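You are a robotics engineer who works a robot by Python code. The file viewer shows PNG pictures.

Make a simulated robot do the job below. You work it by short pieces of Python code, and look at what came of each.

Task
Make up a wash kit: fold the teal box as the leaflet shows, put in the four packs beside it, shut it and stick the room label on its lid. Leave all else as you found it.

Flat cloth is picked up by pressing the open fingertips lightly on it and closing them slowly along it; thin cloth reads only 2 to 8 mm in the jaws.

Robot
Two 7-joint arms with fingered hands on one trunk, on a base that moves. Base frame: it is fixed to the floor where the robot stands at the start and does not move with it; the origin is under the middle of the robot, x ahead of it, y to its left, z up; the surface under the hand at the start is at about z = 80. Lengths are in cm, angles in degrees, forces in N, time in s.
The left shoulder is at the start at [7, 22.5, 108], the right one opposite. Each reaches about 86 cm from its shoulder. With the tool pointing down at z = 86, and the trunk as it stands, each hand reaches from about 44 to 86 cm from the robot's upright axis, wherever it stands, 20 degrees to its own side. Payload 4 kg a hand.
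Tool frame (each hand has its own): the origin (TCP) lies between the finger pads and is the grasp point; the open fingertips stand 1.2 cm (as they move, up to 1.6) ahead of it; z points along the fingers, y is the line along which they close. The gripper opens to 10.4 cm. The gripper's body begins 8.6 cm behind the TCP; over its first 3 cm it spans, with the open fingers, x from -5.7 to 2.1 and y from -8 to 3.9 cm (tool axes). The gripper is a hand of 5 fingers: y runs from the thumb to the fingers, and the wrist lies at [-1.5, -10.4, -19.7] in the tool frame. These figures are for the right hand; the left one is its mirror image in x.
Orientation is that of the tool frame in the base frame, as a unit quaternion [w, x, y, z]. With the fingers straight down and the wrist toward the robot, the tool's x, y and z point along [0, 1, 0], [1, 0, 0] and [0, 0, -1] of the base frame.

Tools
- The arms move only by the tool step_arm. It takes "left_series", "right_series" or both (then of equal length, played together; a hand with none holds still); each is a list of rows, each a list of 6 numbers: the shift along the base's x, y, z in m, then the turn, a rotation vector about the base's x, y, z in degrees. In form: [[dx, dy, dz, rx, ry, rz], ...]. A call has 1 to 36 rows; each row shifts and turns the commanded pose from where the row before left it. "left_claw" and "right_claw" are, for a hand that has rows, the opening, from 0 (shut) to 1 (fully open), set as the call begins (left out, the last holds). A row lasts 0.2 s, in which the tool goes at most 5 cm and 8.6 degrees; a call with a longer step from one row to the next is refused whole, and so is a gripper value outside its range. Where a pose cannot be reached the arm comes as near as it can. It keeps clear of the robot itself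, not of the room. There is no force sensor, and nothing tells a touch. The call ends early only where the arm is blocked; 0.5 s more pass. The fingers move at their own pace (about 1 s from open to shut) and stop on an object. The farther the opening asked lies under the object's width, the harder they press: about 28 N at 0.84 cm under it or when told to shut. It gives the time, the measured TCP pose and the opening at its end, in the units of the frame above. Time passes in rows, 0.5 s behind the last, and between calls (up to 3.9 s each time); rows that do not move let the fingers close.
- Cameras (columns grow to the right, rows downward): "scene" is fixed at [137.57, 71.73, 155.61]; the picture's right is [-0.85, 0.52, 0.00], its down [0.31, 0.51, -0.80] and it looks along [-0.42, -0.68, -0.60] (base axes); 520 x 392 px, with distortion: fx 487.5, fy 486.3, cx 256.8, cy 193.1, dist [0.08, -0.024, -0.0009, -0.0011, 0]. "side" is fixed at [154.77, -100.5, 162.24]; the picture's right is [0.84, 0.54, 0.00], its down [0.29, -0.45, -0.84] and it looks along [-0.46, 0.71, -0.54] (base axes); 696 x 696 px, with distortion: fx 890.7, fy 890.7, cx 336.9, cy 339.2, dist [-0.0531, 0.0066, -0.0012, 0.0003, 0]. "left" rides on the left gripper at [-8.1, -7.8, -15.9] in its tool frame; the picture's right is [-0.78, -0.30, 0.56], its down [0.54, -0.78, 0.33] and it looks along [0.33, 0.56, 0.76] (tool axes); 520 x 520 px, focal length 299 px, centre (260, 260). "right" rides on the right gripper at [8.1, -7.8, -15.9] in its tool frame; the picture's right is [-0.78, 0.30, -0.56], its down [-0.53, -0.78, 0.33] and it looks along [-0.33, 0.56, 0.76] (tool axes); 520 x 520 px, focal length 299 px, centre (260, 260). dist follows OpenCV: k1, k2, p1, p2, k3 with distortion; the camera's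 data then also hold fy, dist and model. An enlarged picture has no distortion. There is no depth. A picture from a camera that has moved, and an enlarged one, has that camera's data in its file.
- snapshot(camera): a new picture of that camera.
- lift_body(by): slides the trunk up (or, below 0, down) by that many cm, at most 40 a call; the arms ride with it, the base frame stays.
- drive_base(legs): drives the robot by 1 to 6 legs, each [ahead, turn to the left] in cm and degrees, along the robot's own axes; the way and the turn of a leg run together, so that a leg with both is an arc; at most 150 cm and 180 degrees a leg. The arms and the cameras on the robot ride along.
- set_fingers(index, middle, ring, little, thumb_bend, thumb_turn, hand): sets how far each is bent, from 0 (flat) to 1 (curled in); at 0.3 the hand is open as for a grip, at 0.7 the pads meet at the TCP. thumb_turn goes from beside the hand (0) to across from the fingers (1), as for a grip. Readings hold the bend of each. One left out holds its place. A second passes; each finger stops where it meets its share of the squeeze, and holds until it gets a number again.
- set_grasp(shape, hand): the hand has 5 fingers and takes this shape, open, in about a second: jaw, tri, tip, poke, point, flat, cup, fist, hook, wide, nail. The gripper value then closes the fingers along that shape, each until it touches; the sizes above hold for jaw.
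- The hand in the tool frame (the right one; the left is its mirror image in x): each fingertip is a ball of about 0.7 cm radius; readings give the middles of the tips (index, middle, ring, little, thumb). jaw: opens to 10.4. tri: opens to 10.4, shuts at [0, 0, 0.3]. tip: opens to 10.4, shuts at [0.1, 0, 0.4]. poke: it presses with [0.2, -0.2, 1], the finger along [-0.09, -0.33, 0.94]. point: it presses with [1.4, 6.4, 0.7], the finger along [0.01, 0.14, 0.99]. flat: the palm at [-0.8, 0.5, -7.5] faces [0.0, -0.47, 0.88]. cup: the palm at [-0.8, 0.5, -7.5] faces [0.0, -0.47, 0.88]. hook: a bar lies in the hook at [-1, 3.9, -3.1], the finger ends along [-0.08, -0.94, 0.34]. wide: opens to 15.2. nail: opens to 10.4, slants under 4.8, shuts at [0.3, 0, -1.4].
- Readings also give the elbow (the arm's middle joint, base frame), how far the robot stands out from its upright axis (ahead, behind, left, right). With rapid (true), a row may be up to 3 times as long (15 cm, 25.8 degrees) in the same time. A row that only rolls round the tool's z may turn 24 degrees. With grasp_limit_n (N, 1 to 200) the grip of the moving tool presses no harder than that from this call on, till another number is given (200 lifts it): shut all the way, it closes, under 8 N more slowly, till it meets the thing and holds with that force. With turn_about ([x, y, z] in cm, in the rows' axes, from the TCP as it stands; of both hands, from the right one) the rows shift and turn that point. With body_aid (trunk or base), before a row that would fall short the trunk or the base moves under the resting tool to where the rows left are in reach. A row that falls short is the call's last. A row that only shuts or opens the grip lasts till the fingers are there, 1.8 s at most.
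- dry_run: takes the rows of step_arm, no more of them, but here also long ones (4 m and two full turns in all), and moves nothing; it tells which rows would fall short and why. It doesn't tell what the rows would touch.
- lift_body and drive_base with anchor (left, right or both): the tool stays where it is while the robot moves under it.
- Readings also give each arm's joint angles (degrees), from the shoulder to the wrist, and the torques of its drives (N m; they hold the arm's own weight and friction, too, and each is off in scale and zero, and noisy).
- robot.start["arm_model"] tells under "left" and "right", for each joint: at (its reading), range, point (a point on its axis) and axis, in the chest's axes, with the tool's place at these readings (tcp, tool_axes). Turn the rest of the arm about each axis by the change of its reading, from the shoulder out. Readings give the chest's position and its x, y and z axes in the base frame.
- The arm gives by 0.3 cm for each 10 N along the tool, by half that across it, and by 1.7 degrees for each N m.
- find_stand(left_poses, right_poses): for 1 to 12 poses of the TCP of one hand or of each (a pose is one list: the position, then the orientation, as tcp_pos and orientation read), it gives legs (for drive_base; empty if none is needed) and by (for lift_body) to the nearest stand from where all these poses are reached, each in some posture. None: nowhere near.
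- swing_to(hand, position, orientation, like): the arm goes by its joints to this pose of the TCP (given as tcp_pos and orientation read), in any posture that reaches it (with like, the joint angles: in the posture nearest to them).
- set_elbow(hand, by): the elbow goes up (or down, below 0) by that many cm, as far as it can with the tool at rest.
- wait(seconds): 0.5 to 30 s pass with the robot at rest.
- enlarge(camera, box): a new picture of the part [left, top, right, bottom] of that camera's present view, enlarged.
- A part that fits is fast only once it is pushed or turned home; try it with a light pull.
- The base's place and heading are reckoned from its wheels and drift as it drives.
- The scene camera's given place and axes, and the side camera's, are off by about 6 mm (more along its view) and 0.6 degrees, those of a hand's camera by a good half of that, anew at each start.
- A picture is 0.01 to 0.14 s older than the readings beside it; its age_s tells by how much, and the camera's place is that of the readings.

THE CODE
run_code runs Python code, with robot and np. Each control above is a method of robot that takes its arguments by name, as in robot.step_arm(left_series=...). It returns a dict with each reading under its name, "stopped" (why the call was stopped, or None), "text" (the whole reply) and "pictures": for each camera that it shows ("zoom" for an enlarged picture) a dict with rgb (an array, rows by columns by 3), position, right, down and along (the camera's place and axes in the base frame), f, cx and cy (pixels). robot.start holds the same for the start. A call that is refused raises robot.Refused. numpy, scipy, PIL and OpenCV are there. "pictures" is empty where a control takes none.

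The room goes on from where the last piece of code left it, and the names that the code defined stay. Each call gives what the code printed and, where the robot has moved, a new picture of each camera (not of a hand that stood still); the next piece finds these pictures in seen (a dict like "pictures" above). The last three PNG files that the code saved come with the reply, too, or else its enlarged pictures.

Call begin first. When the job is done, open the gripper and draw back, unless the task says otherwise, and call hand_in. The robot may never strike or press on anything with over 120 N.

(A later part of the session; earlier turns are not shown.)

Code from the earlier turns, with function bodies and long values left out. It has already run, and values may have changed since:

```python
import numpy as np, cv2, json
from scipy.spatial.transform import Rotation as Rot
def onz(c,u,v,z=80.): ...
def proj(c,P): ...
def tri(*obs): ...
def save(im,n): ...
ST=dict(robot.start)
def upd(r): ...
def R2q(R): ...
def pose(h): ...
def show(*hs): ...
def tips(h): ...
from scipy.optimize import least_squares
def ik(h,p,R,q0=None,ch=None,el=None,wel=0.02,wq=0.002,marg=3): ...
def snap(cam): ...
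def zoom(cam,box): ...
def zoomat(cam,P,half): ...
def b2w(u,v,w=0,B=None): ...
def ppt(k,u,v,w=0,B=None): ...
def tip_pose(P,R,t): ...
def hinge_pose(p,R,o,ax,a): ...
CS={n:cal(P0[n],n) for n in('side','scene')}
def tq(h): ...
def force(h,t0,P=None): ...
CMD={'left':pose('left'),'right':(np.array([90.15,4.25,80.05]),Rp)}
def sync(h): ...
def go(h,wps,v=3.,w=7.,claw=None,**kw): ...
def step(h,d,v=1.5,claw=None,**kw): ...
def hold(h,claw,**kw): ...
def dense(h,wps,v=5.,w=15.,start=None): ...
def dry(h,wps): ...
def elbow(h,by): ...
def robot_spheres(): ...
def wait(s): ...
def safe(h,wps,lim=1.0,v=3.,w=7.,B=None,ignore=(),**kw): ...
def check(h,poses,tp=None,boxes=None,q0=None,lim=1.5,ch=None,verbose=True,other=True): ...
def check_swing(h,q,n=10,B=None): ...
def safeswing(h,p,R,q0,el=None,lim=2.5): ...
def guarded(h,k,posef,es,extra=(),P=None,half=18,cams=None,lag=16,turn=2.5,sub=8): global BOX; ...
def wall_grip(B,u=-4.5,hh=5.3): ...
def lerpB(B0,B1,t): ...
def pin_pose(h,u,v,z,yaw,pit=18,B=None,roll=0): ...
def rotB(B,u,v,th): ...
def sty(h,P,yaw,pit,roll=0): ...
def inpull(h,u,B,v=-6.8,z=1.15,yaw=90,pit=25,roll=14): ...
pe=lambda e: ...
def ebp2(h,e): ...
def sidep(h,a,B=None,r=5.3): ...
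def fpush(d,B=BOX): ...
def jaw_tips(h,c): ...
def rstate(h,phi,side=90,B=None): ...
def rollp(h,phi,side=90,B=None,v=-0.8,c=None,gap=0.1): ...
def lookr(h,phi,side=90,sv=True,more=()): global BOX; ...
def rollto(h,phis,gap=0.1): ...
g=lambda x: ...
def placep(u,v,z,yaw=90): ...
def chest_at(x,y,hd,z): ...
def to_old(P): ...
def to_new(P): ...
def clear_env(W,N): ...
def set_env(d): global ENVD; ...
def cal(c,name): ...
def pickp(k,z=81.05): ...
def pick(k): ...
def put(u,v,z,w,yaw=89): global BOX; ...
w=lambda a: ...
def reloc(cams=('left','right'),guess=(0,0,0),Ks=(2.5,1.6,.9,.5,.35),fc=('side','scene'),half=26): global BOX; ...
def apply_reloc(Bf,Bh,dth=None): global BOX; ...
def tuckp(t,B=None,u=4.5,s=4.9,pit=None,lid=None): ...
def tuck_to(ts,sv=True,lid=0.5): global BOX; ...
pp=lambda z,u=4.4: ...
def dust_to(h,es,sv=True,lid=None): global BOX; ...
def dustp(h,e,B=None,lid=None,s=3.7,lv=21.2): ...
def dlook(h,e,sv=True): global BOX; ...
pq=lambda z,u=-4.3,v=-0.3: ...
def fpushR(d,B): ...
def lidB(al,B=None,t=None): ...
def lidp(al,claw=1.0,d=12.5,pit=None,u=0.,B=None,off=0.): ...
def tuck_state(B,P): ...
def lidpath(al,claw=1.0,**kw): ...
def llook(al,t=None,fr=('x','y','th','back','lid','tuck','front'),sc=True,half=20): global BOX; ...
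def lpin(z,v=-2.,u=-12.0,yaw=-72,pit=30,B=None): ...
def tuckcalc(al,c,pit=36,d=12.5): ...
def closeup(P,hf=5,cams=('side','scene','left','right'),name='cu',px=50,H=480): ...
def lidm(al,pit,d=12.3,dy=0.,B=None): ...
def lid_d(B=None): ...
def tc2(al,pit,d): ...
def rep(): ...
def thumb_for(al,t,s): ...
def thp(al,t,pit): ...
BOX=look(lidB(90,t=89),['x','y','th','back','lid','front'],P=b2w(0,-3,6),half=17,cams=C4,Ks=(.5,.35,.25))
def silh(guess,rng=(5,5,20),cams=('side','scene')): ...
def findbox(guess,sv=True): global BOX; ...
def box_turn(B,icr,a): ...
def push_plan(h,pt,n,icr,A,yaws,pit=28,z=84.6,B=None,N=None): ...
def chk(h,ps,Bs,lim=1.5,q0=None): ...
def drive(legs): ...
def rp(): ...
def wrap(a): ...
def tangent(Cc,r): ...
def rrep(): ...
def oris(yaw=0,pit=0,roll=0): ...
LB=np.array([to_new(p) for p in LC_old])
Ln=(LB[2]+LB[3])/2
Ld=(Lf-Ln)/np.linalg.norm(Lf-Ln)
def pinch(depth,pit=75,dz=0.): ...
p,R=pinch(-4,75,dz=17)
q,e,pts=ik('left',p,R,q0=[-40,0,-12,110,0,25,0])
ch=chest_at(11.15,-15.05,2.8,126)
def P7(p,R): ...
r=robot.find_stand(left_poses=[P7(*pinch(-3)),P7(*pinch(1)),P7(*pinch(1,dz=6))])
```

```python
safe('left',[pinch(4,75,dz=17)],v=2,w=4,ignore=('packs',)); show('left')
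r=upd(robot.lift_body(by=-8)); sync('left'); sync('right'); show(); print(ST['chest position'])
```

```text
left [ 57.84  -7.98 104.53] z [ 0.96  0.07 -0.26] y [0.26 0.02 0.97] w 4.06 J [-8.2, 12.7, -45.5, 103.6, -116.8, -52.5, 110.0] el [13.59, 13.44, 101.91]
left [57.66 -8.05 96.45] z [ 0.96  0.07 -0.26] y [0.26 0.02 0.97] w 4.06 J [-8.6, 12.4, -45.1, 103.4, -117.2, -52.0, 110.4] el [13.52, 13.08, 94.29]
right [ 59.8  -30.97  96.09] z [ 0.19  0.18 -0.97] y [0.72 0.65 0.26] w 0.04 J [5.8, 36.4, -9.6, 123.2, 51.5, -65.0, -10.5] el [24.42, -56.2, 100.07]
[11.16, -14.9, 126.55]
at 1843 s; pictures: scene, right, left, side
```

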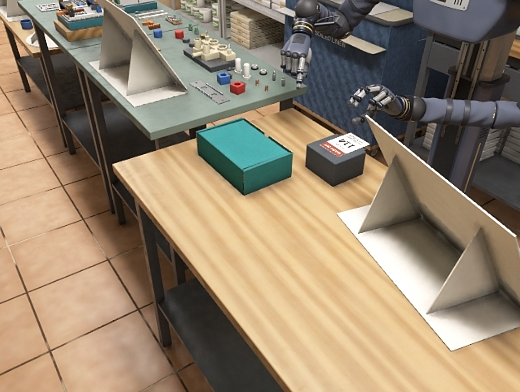

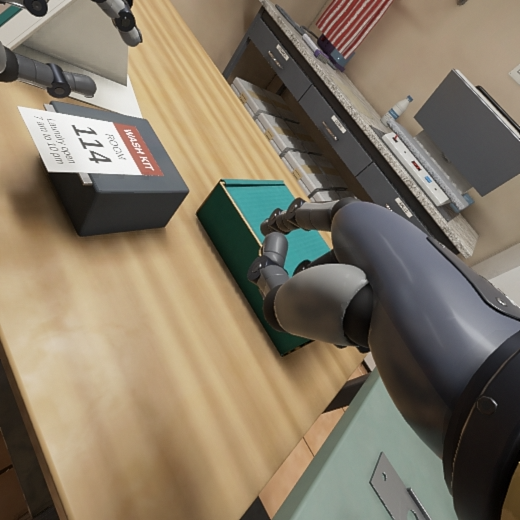

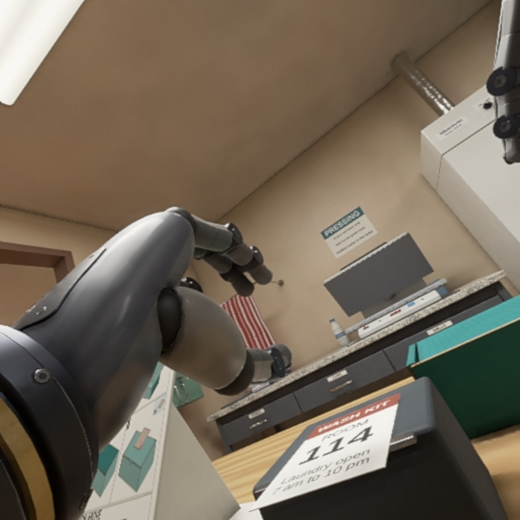

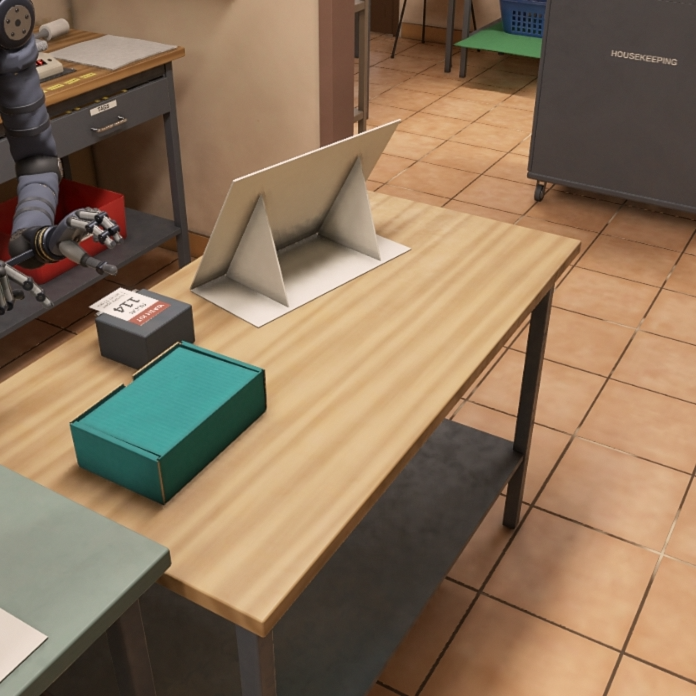

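```python
wps=[pinch(-3,75,dz=6),pinch(-3),pinch(1.0)]
chk('left',dense('left',wps,4,12),None,lim=3)
print()
for pit in (60,66,72):
    R=oris(BOX['th']-360,pit); P=b2w(2,-4.7,10.0,BOX); res=chk('left',[tip_pose(P,R,[0,0,.35])],None,lim=3)
```

```text
[54.3 -8.3 94.9] e0.0 [ -12   14  -48  103 -120  -56  112] {}
[50.9 -8.5 93.4] e0.0 [ -15   15  -50  103 -124  -61  114] {}
[50.9 -8.5 90.4] e0.0 [ -14   15  -51   96 -125  -64  119] {'disp': (2.85, 'thumb3')}
[50.9 -8.5 87.4] e0.0 [ -12   14  -52   89 -126  -68  123] {'disp': (2.08, 'middle3')}
[54.9 -8.2 87.4] e0.0 [  -8   12  -50   86 -124  -65  124] {'disp': (-1.15, 'thumb3')}

[ 78.7 -25.   90.2] e0.0 [ 37 -20 -61  33 -86 -59 118] {'front': (-0.69, 'thumb3'), 'lid': (-0.64, 'thumb3'), 'other': (1.27, 'cuff')}
[ 78.7 -25.   90.1] e0.7 [ 45 -20 -88  27 -66 -69 128] {'front': (-0.46, 'thumb1'), 'lid': (-0.79, 'thumb3')}
[ 78.7 -25.   90.1] e2.1 [ 44 -20 -89  24 -71 -71 132] {'table': (2.03, 'cuff'), 'disp': (1.98, 'arm'), 'front': (-0.77, 'thumb1'), 'lid': (-0.69, 'thumb3')}
at 1843 s; pictures: none, as the robot has not moved
```

```python
go('left',wps[:2],v=1.5); show('left'); print(tips('left'))
def cuL(P,hf=8,px=110,cams=('side','scene','left','right'),marks=None,H=480,name='cu'):
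    ims=[];out={}
    for cam in cams:
        if cam in CS: c=zoomat(cam,P,hf)
        else:
            c0=snap(cam); u,w_=proj(c0,np.array([P]))[0]; u=np.clip(u,px,520-px); w_=np.clip(w_,px,520-px); c=zoom(cam,[int(u-px),int(w_-px),int(u+px),int(w_+px)])
        out[cam]=c; im=c['rgb']; k=H/im.shape[0]; im=cv2.resize(im,None,fx=k,fy=k,interpolation=cv2.INTER_CUBIC)
        if marks is not None:
            for u,w_ in proj(c,np.array(marks)): cv2.circle(im,(int(((u+.5)*k-.5)*16),int(((w_+.5)*k-.5)*16)),32,(0,0,255),-1,cv2.LINE_AA,4)
        if im.shape[1]>H: o=(im.shape[1]-H)//2; im=im[:,o:o+H]
        ims.append(im[:H])
    save(np.hstack(ims),name); return out
cu=cuL(Ln+Ld*2,hf=8,px=110,marks=np.vstack([LB,tips('left')[[0,1,4]]]))
```

```text
left [51.04 -8.37 87.43] z [ 0.96  0.07 -0.26] y [0.26 0.02 0.97] w 4.06 J [-12.0, 14.0, -52.3, 89.1, -126.1, -68.1, 123.1] el [11.41, 14.03, 94.58]
[[52.28 -9.05 90.1 ]
 [52.11 -7.42 89.99]
 [45.31 -6.25 88.15]
 [44.59 -5.1  88.18]
 [50.59 -8.4  84.51]]
at 1845 s; pictures: scene, left, side, cu.png
```

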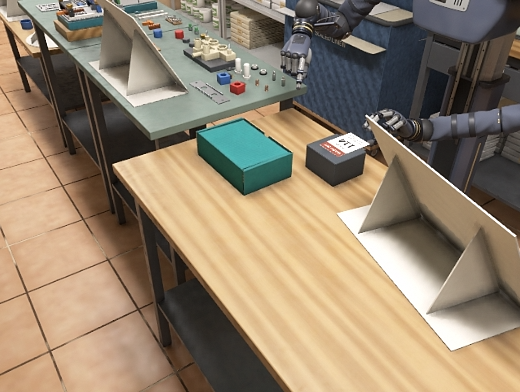

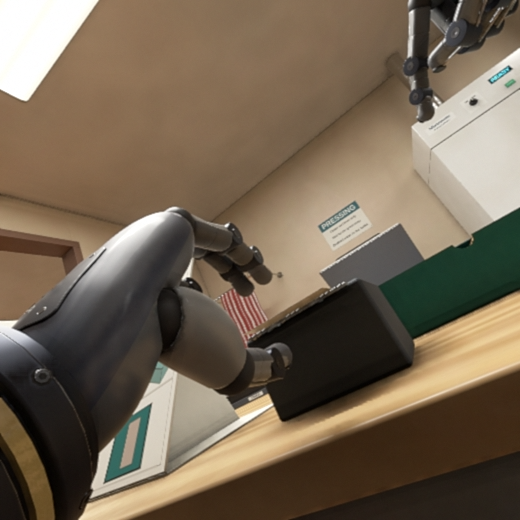

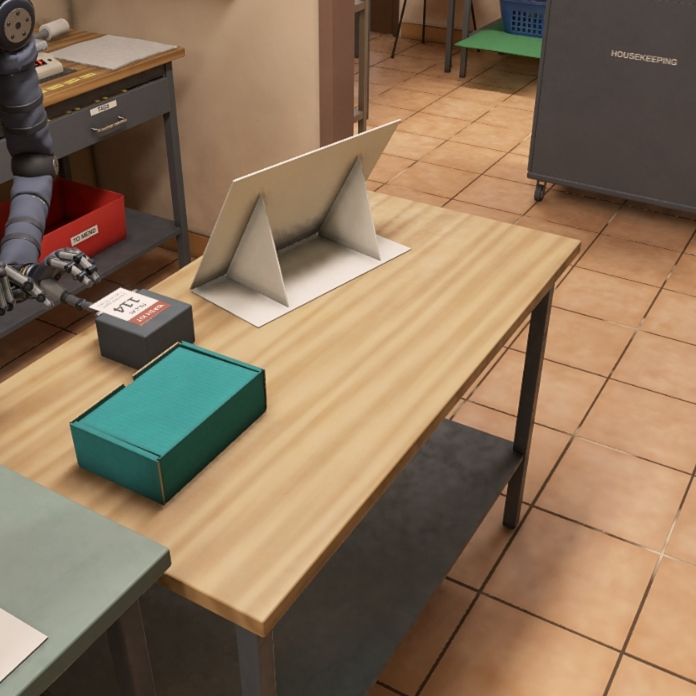

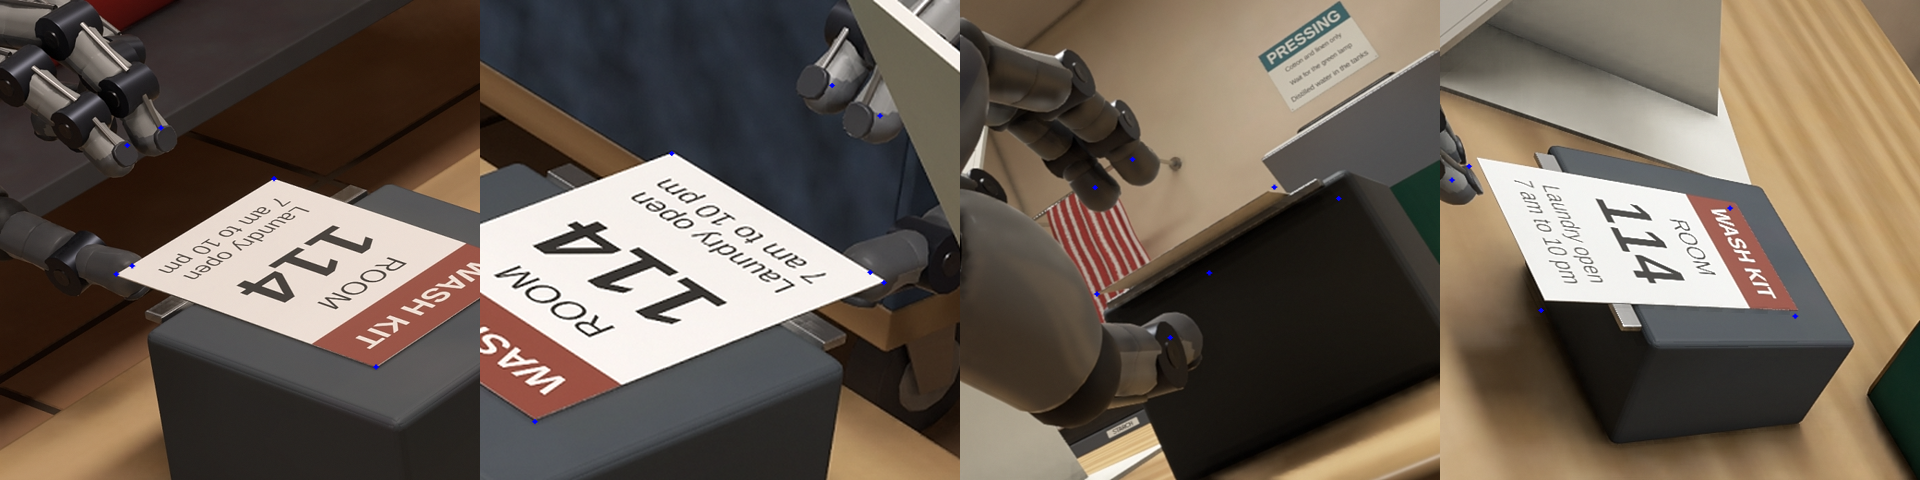

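```python
def px(c,u,v,H=480):
    k=H/c['rgb'].shape[0]; W=c['rgb'].shape[1]*k; o=(int(round(W))-H)//2 if W>H+1 else 0
    return (c,(u+o+.5)/k-.5,(v+.5)/k-.5)
cr,cl=cu['right'],cu['left']
for nm,(u,v) in dict(nl=(38,158),nr=(105,301),fr=(356,311),fl=(296,205),barR=(176,329),barL=(94,154)).items(): print(nm,onz(*px(cr,u,v),87.27 if nm[0]!='b' else 87.05))
print(tri(px(cr,38,158),px(cl,140,295)),tri(px(cr,105,301),px(cl,323,190)))
print('bar side',onz(*px(cu['side'],146,314),87.05),onz(*px(cu['side'],355,185),87.05))
cu=cuL(Ln,hf=5,px=45,cams=('left','right'),H=800)
```

```text
nl [54.42 -3.89 87.27]
nr [ 54.78 -11.59  87.27]
fr [ 66.11 -10.98  87.27]
fl [65.82 -3.45 87.27]
barR [ 57.03 -12.64  87.05]
barL [56.75 -2.55 87.05]
(array([54.44, -4.18, 87.33]), [0.14, 0.14]) (array([ 54.79, -11.98,  87.28]), [0.29, 0.29])
bar side [ 56.99 -13.06  87.05] [56.35 -2.97 87.05]
at 1845 s; pictures: cu.png
```

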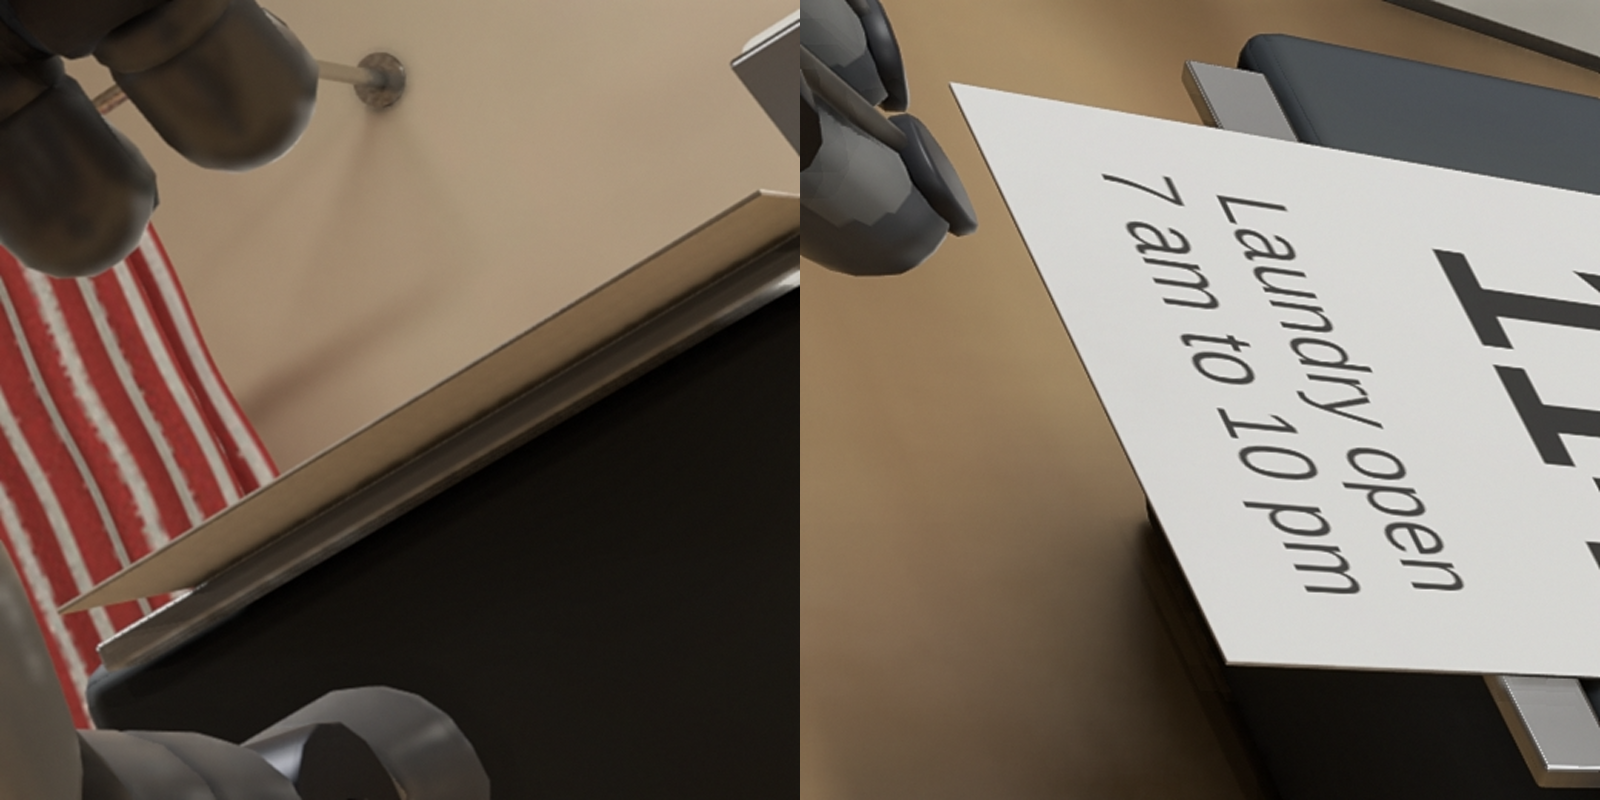

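```python
Ln=np.array([54.55,-8.05,87.3]); Lyaw=3.2; Ld=np.array([np.cos(np.radians(Lyaw)),np.sin(np.radians(Lyaw)),0])
LB=np.array([Ln+Ld*a+np.array([-Ld[1],Ld[0],0])*b for a,b in((11.4,3.8),(11.4,-3.8),(0,-3.8),(0,3.8))])
hold('left',0.2); print(ST['left_fingertips'])
chk('left',[pinch(-2,81),pinch(1.15,81)],None,lim=3)
go('left',[pinch(-2,81),pinch(1.15,81)],v=0.6,w=3); show('left')
print((tips('left')[[0,1,4]]-Ln)@np.array([Ld,[-Ld[1],Ld[0],0],[0,0,1]]).T)
cu=cuL(Ln+Ld,hf=4,px=60)
```

```text
[[-0.78, 1.59, 0.47], [0.89, 1.69, 0.39], [2.5, -0.65, -5.6], [3.61, -0.76, -6.14], [-0.05, -1.56, 0.29]]
[52.2 -8.2 87.4] e0.0 [  -8   13  -53   82 -130  -73  129] {'disp': (0.68, 'index3')}
[55.4 -8.  87.4] e0.0 [  -4   12  -52   80 -128  -71  130] {'disp': (-2.1, 'thumb3')}
left [55.38 -8.01 87.37] z [ 0.99  0.05 -0.15] y [0.15 0.01 0.99] w 1.91 J [-4.5, 11.9, -51.7, 79.5, -128.9, -71.1, 130.2] el [15.96, 12.72, 93.85]
[[ 1.41 -0.88  1.68]
 [ 1.48  0.88  1.68]
 [ 0.85 -0.01 -1.84]]
at 1849 s; pictures: scene, left, side, cu.png
```

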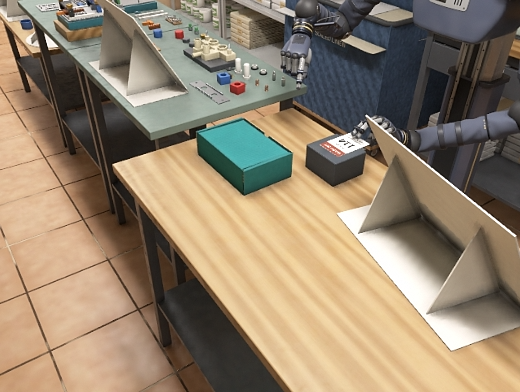

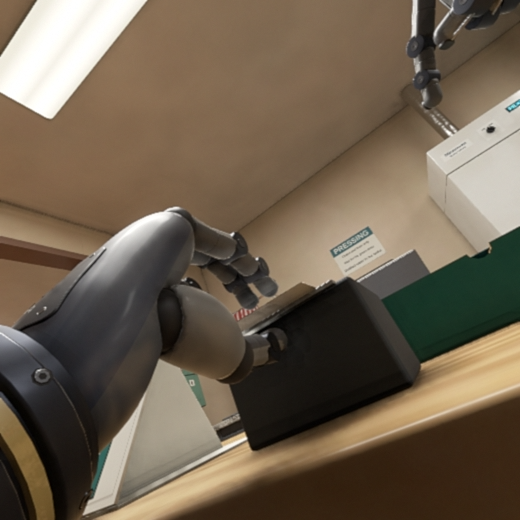

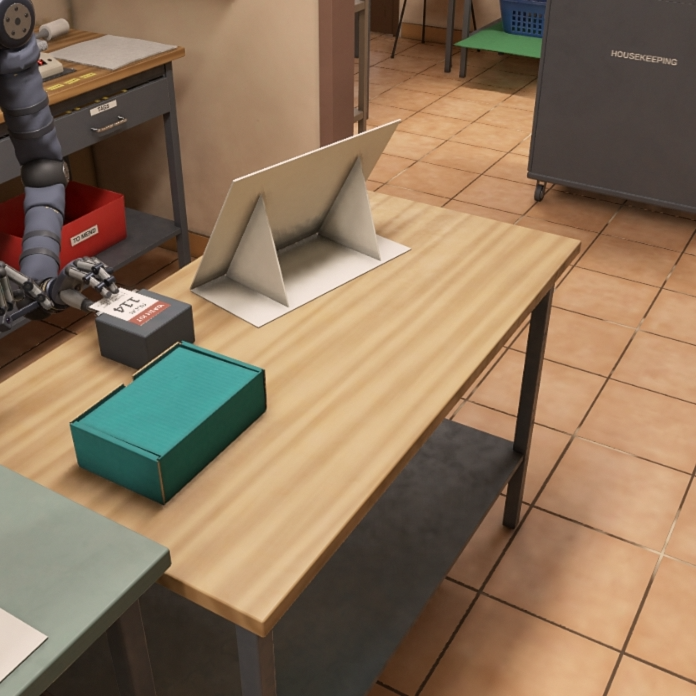

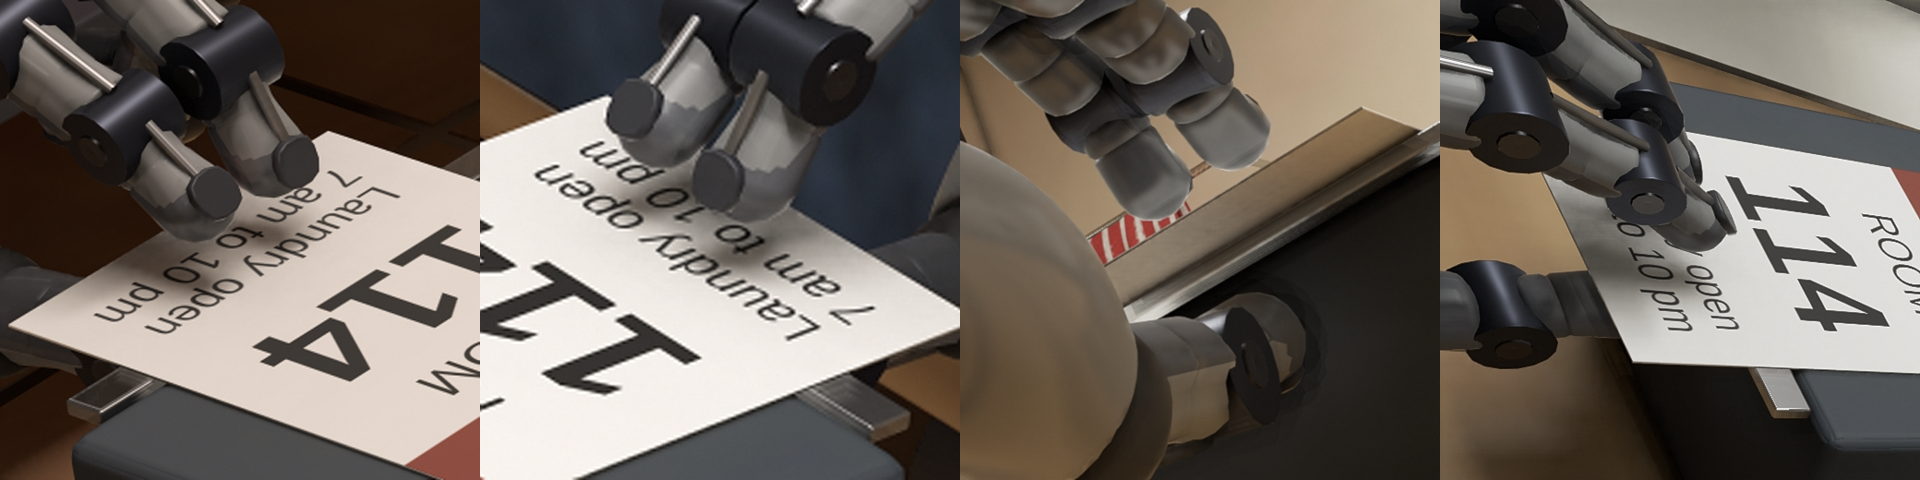

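```python
step('left',[0,0,0.15],v=0.3); tL=tq('left')
hold('left',0.0,grasp_limit_n=10); wait(1.0); show('left'); print(ST['left_fingertips'],force('left',tL))
print((tips('left')[[0,1,4]]-Ln)@np.array([Ld,[-Ld[1],Ld[0],0],[0,0,1]]).T)
cu=cuL(Ln+Ld*4,hf=7.5,px=90,marks=LB)
```

```text
left [55.41 -8.11 87.59] z [ 0.99  0.05 -0.15] y [0.15 0.01 0.99] w 0.0 J [-4.6, 12.0, -51.7, 79.8, -128.9, -71.0, 130.1] el [15.96, 13.21, 93.87]
[[-0.88, 0.54, 0.38], [0.84, 0.6, 0.32], [2.47, -0.63, -6.43], [3.72, -0.62, -7.01], [0.02, -0.6, 0.09]] [ 1.04 -0.19  2.02]
[[ 1.31 -0.99  0.77]
 [ 1.27  0.73  0.83]
 [ 0.85 -0.09 -0.32]]
at 1851 s; pictures: scene, left, side, cu.png
```

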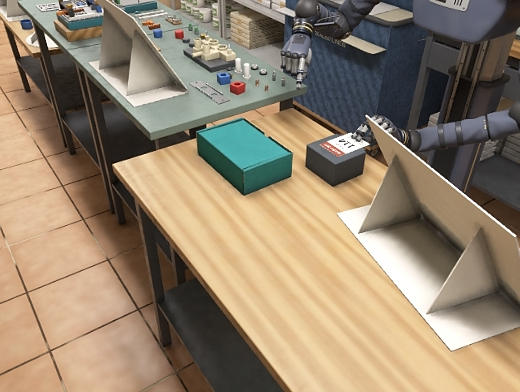

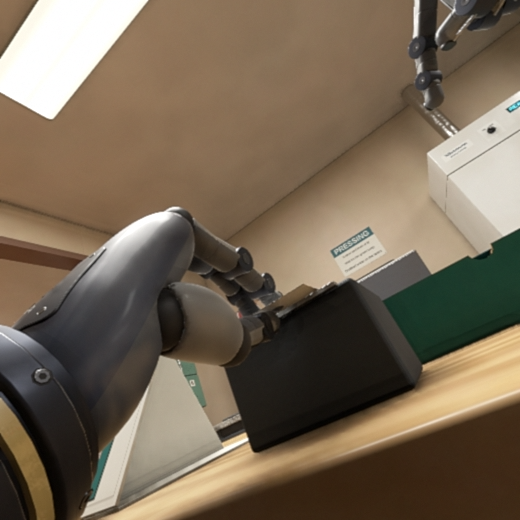

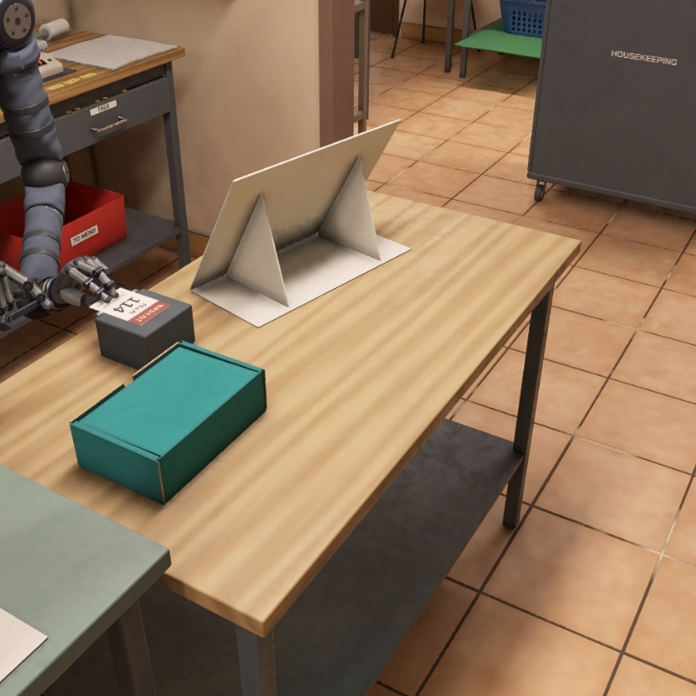

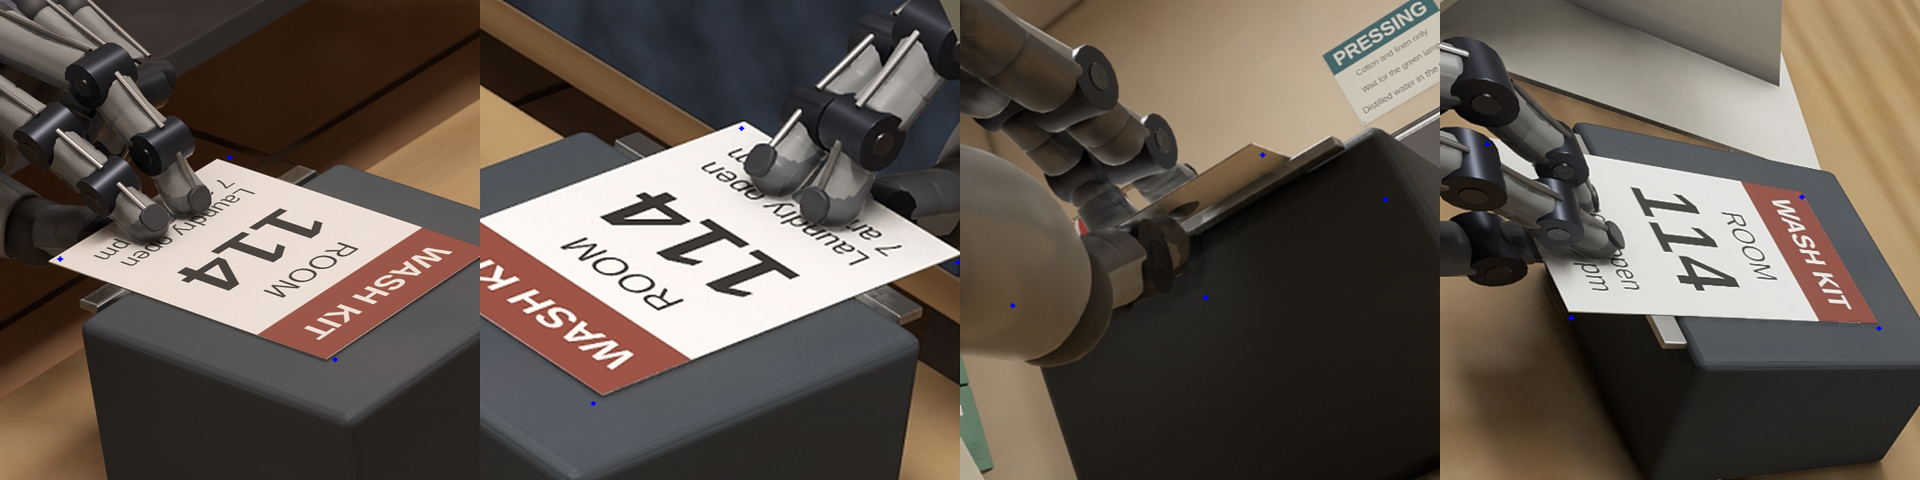

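```python
for i in range(2):
    step('left',[0,0,0.5],v=0.25); print(force('left',tL).round(1),ST['left_fingertips'])
cu=cuL(Ln+Ld*4,hf=7.5,px=90,marks=LB)
```

```text
[-0.6  0.1  0. ] [[-0.97, 0.49, 0.37], [0.84, 0.6, 0.32], [2.47, -0.48, -6.51], [3.66, -0.38, -7.06], [0.02, -0.6, 0.09]]
[ 0.  -0.1  0.2] [[-0.97, 0.49, 0.37], [0.84, 0.6, 0.32], [2.47, -0.48, -6.51], [3.66, -0.38, -7.06], [0.02, -0.6, 0.09]]
at 1853 s; pictures: scene, left, side, cu.png
```

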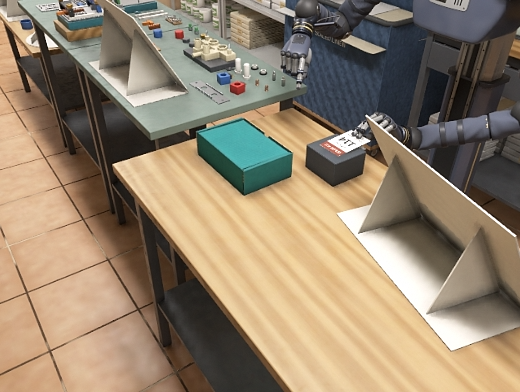

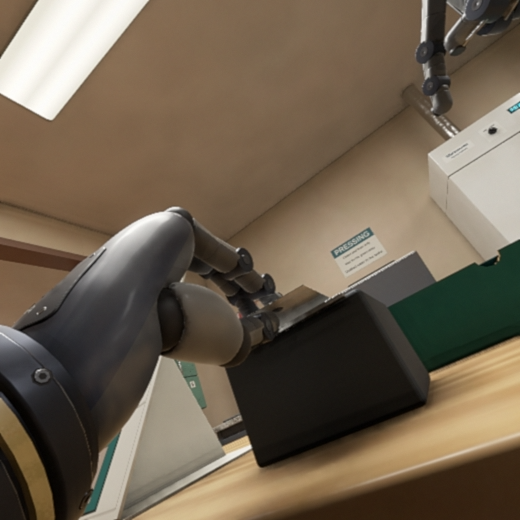

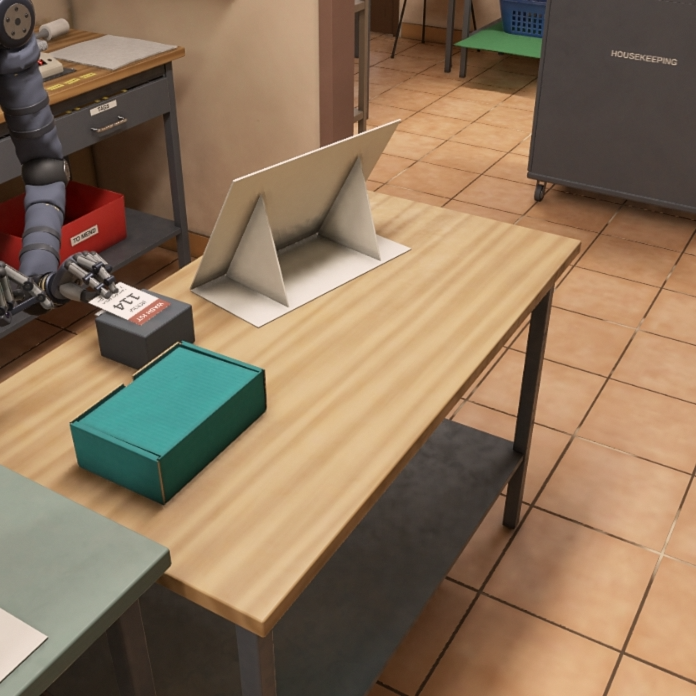

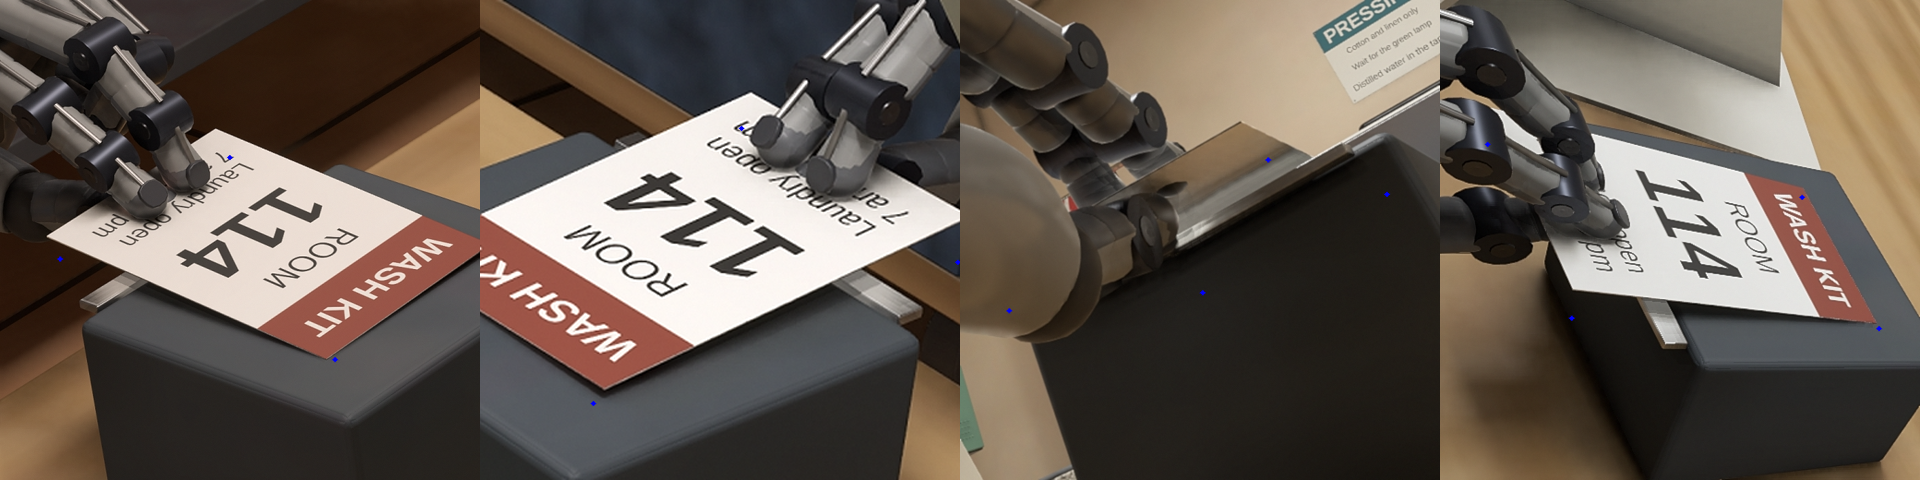

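```python
step('left',[0,0,3],v=0.4); step('left',[0,0,4],v=0.8); wait(1.0); show('left'); print(ST['left_fingertips'],force('left',tL).round(1))
cu=cuL(CMD['left'][0]+Ld*5-[0,0,1.5],hf=7.5,px=90)
```

```text
left [55.5  -7.89 95.69] z [ 0.99  0.05 -0.15] y [0.15 0.01 0.99] w 0.0 J [-8.3, 15.1, -48.8, 99.4, -124.8, -60.4, 118.3] el [13.63, 14.94, 94.43]
[[-0.97, 0.49, 0.37], [0.84, 0.6, 0.32], [2.47, -0.48, -6.51], [3.66, -0.38, -7.06], [0.02, -0.6, 0.09]] [-0.8  0.5 -0.6]
at 1857 s; pictures: scene, left, side, cu.png
```

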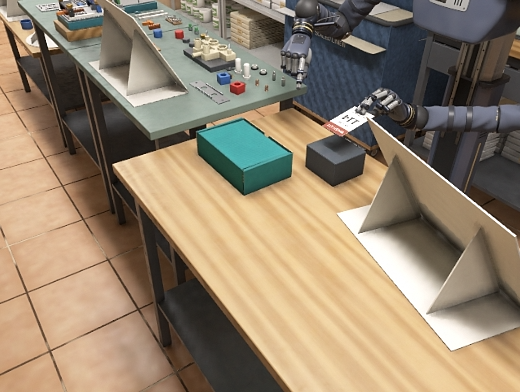

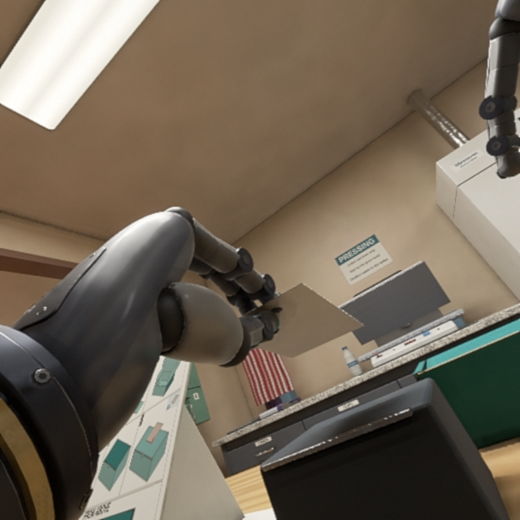

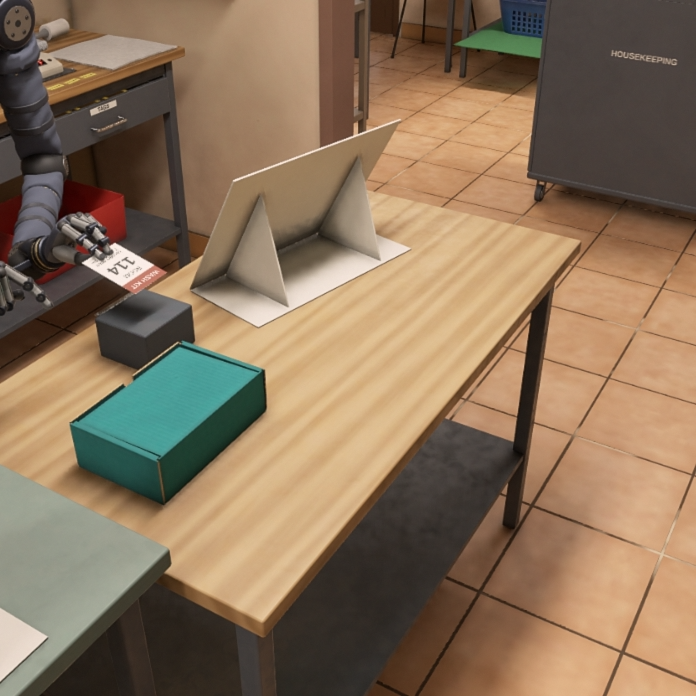

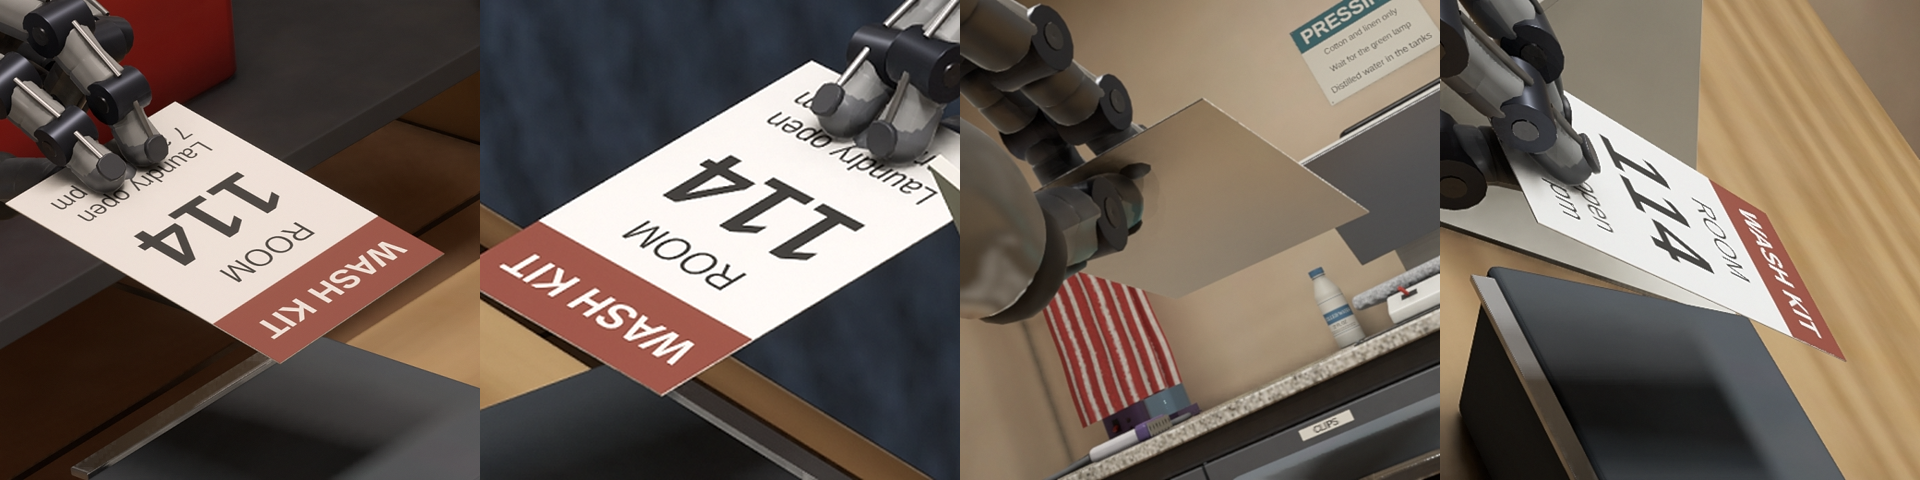

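```python
LW,LL=7.6,11.4
LCOR=dict(fl=[LL/2,LW/2,0],fr=[LL/2,-LW/2,0],nr=[-LL/2,-LW/2,0],nl=[-LL/2,LW/2,0])
def lab_from(x): return np.array(x[:3]),Rot.from_euler('ZYX',x[3:],degrees=True).as_matrix()
def lab_to(p,R): return np.r_[p,Rot.from_matrix(R).as_euler('ZYX',degrees=True)]
def fit_pts(obs,x0):
    def f(x):
        p,R=lab_from(x); return np.concatenate([(proj(c,np.array([p+R@LCOR[k]]))[0]-[u,v])*np.linalg.norm(p-c['position'])/c['f'] for k,(c,u,v) in obs])
    s=least_squares(f,x0); return s.x,np.abs(s.fun).max()
from scipy.ndimage import map_coordinates, gaussian_filter
def fit_lab(cs,x0,Ks=(.5,.25,.15),sv=True,name='lab',fix=None,H=None):
    x=np.array(x0,float); ks=['fl','fr','nr','nl']; Q=[];T=[]
    for a,b in zip(ks,ks[1:]+ks[:1]):
        A,Bq=np.array(LCOR[a]),np.array(LCOR[b])
        for t in np.linspace(.04,.96,24): Q.append(A+(Bq-A)*t);T.append((Bq-A)/np.linalg.norm(Bq-A))
    Q=np.array(Q);T=np.array(T); S=robot_spheres(); ims=[np.stack([gaussian_filter(c['rgb'][...,i].astype(float),.8) for i in range(3)]) for c in cs]
    for K in Ks:
        p,R=lab_from(x); W=p+Q@R.T; obs=[]
        for c,im in zip(cs,ims):
            sc=c['f']/np.linalg.norm(p-c['position']); uv=proj(c,W); tv=proj(c,W+.1*T@R.T)-uv; tv/=np.linalg.norm(tv,axis=1)[:,None]; nv=np.c_[-tv[:,1],tv[:,0]]
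            d=W-c['position']; L=np.linalg.norm(d,axis=1); d/=L[:,None]; rel=S[None,:,:3]-c['position']; tt=np.einsum('ij,kj->ik',d,rel[0]); pd=np.linalg.norm(rel-tt[...,None]*d[:,None],axis=2)
            occ=((pd<S[:,3]+.25)&(tt<L[:,None]+.3)&(tt>3.5)).any(1); ss=np.arange(-K*sc,K*sc+.01,.25)
            for i in np.where(~occ)[0]:
                P=uv[i]+ss[:,None]*nv[i]
                if P.min()<2 or P[:,0].max()>im.shape[2]-3 or P[:,1].max()>im.shape[1]-3: continue
                pr=np.array([map_coordinates(ch,[P[:,1],P[:,0]],order=1) for ch in im]); g=np.linalg.norm(np.gradient(pr,axis=1),axis=0)*4; j=g.argmax()
                if g[j]>5 and 0<j<len(ss)-1: obs.append((c,i,P[j],nv[i],sc))
        def f(z):
            p,R=lab_from(z); W=p+Q@R.T; cache={id(c):proj(c,W) for c in cs}
            r=[(cache[id(c)][i]-m)@n/sc for c,i,m,n,sc in obs]
            return np.r_[r,[(z[k]-v)*w for k,v,w in (fix or [])]]
        s=least_squares(f,x,loss='cauchy',f_scale=.04,x_scale=[1,1,1,5,5,5]); x=s.x
    print('lab',x.round(2),'n',len(obs),'med %.3f'%np.median(np.abs(s.fun)))
    if sv:
        out=[]; p,R=lab_from(x); H=H or min(640,1900//len(cs))
        for c in cs:
            im=c['rgb'];k=H/im.shape[0];im=cv2.resize(im,None,fx=k,fy=k,interpolation=cv2.INTER_CUBIC)
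            for u,w_ in proj(c,p+Q[::2]@R.T): cv2.circle(im,(int(((u+.5)*k-.5)*16),int(((w_+.5)*k-.5)*16)),20,(0,0,255),-1,cv2.LINE_AA,4)
            o=(im.shape[1]-H)//2; out.append(im[:H,o:o+H])
        save(np.hstack(out),name)
    return x
x0=np.r_[CMD['left'][0]+Ld*4.6-[0,0,1.4],3,18,0]
of=[('nl',px(cu['side'],175,102)),('nr',px(cu['side'],4,203)),('fr',px(cu['side'],279,362)),('fl',px(cu['side'],444,253)),('nr',px(cu['scene'],331,60)),('fl',px(cu['scene'],183,395))]
oh=[('nr',px(cu['left'],243,98)),('fr',px(cu['left'],409,211)),('fl',px(cu['left'],219,298)),('nr',px(cu['right'],92,222)),('fr',px(cu['right'],406,361))]
xf,e=fit_pts(of,x0); print(xf.round(2),e); xh,e=fit_pts(oh,xf); print(xh.round(2),e)
xl=fit_lab([cu['left']],xh,sv=False); xr=fit_lab([cu['right']],xh,sv=False)
xf=fit_lab([zoomat(c,xf[:3],9) for c in ('side','scene')],xf)
```

```text
[59.84 -7.81 94.4   3.31 12.46  2.58] 0.03559834175942956
[59.93 -7.73 94.67  2.42 12.29  2.71] 0.09042109330526864
lab [57.21 -8.48 94.04  4.12  9.21  2.86] n 60 med 0.007
lab [60.07 -7.52 94.61  2.75 12.67  2.85] n 74 med 0.007
lab [59.87 -7.83 94.42  3.42 12.82  3.01] n 161 med 0.014
at 1857 s; pictures: lab.png
```

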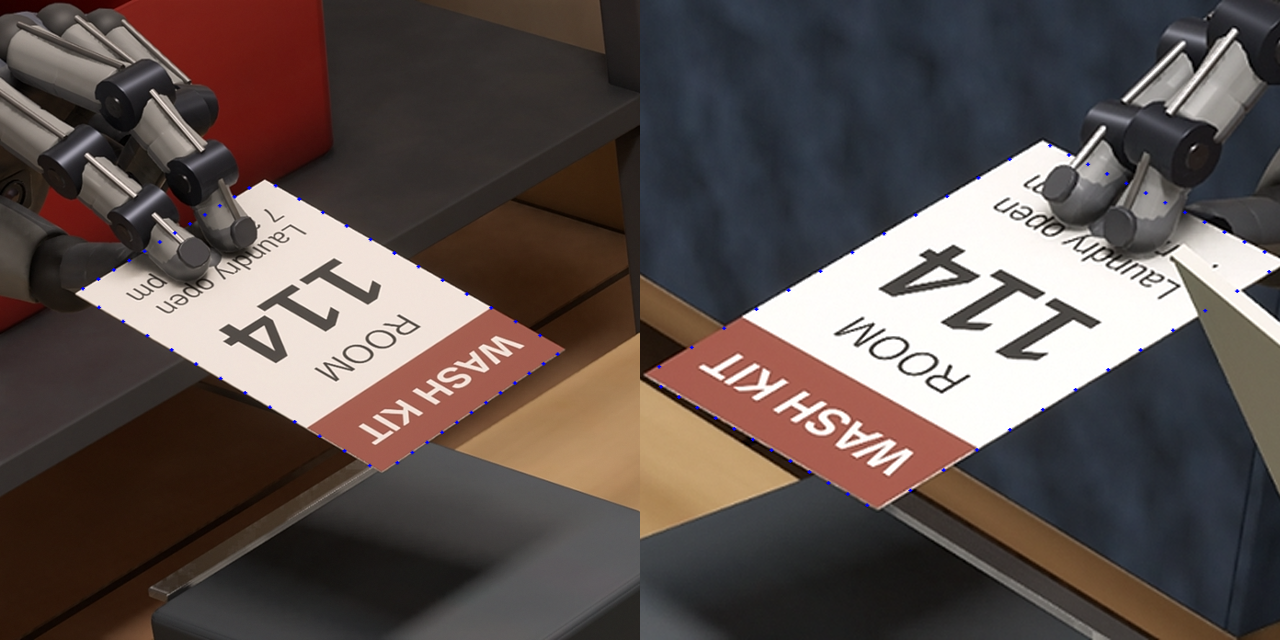

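```python
def store_lab(x):
    global LT
    p,R=lab_from(x); ph,Rh=pose('left'); LT=(Rh.T@(p-ph),Rh.T@R); print(LT[0],Rot.from_matrix(LT[1]).as_euler('ZYX',degrees=True))
store_lab(xf)
def lid_z(v,B=None):
    B=B or BOX; return ppt('lid',0,15.25+7.5-v,-0.125,B)[2]
def hand_for(tilt,h=0.,strain=0.,B=None,du=0.,dv=0.,dyaw=0.):
    # label tilted nose down by tilt, far edge h above the lid; the hand is pitched down by a further 'strain' about the pinch
    B=B or BOX; Rl=Rot.from_euler('ZYX',[B['th']+dyaw,tilt,0],degrees=True).as_matrix(); F=b2w(2+du,5.7+dv,0,B); F[2]=lid_z(5.7,B)+h
    pl=F-Rl@[LL/2,0,0]; Rh=Rl@LT[1].T; ph=pl-Rh@LT[0]
    if strain: ph,Rh=hinge_pose(ph,Rh,ph+Rh@np.array([0,0,.22]),Rl[:,1],strain)
    return ph,Rh
print(lid_z(5.7),lid_z(-5.7))
ch=chest_at(18.2,-14.7,2.8,117)
tpo=np.array(ST['left_fingertips']); tpo[4,1]-=0.4
for tilt,st in ((25,0),(14,11),(11,14),(9,16),(9,20)):
    p,R=hand_for(tilt,0,st); print('pitch %.1f'%np.degrees(np.arccos(-R[2,2])),end=' '); check('left',[(p,R)],tp=tpo,ch=ch,lim=4,other=None)
```

```text
[-0.18 -0.58  4.51] [-86.3  -86.07  -0.7 ]
87.64224732801583 87.45052625861776
pitch 68.9 0 [ 80.3 -24.7  92.2] ik 0.0 [  18  -20  -43   69 -107  -50   99] el [36. -4. 88.] {'disp': (0.84, 'arm'), 'front': (2.11, 'thumb1'), 'lid': (2.04, 'thumb1'), 'tuck': (2.19, 'thumb1')}
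pitch 68.9 0 [ 79.6 -24.7  90.4] ik 0.0 [  17  -20  -43   67 -111  -51  103] el [35. -4. 88.] {'table': (3.03, 'arm'), 'disp': (1.22, 'arm'), 'front': (0.29, 'thumb1'), 'lid': (0.26, 'thumb1'), 'tuck': (0.36, 'thumb1')}
pitch 68.9 0 [ 79.4 -24.7  89.9] ik 0.0 [  17  -20  -43   66 -111  -51  104] el [35. -4. 88.] {'table': (2.52, 'arm'), 'disp': (1.32, 'arm'), 'front': (-0.22, 'thumb1'), 'lid': (-0.25, 'thumb1'), 'tuck': (-0.13, 'thumb1')}
pitch 68.9 0 [ 79.4 -24.7  89.6] ik 0.0 [  17  -20  -43   65 -112  -52  104] el [35. -4. 88.] {'table': (2.17, 'arm'), 'disp': (1.37, 'arm'), 'front': (-0.55, 'thumb1'), 'lid': (-0.59, 'thumb1'), 'tuck': (-0.44, 'thumb1')}
pitch 64.9 0 [ 79.4 -24.7  89.6] ik 0.0 [  16  -20  -43   69 -105  -50   97] el [35. -4. 88.] {'table': (3.63, 'arm'), 'disp': (1.48, 'arm'), 'front': (-0.37, 'thumb1'), 'lid': (-0.38, 'thumb1'), 'tuck': (-0.33, 'thumb1')}
at 1857 s; pictures: none, as the robot has not moved
```

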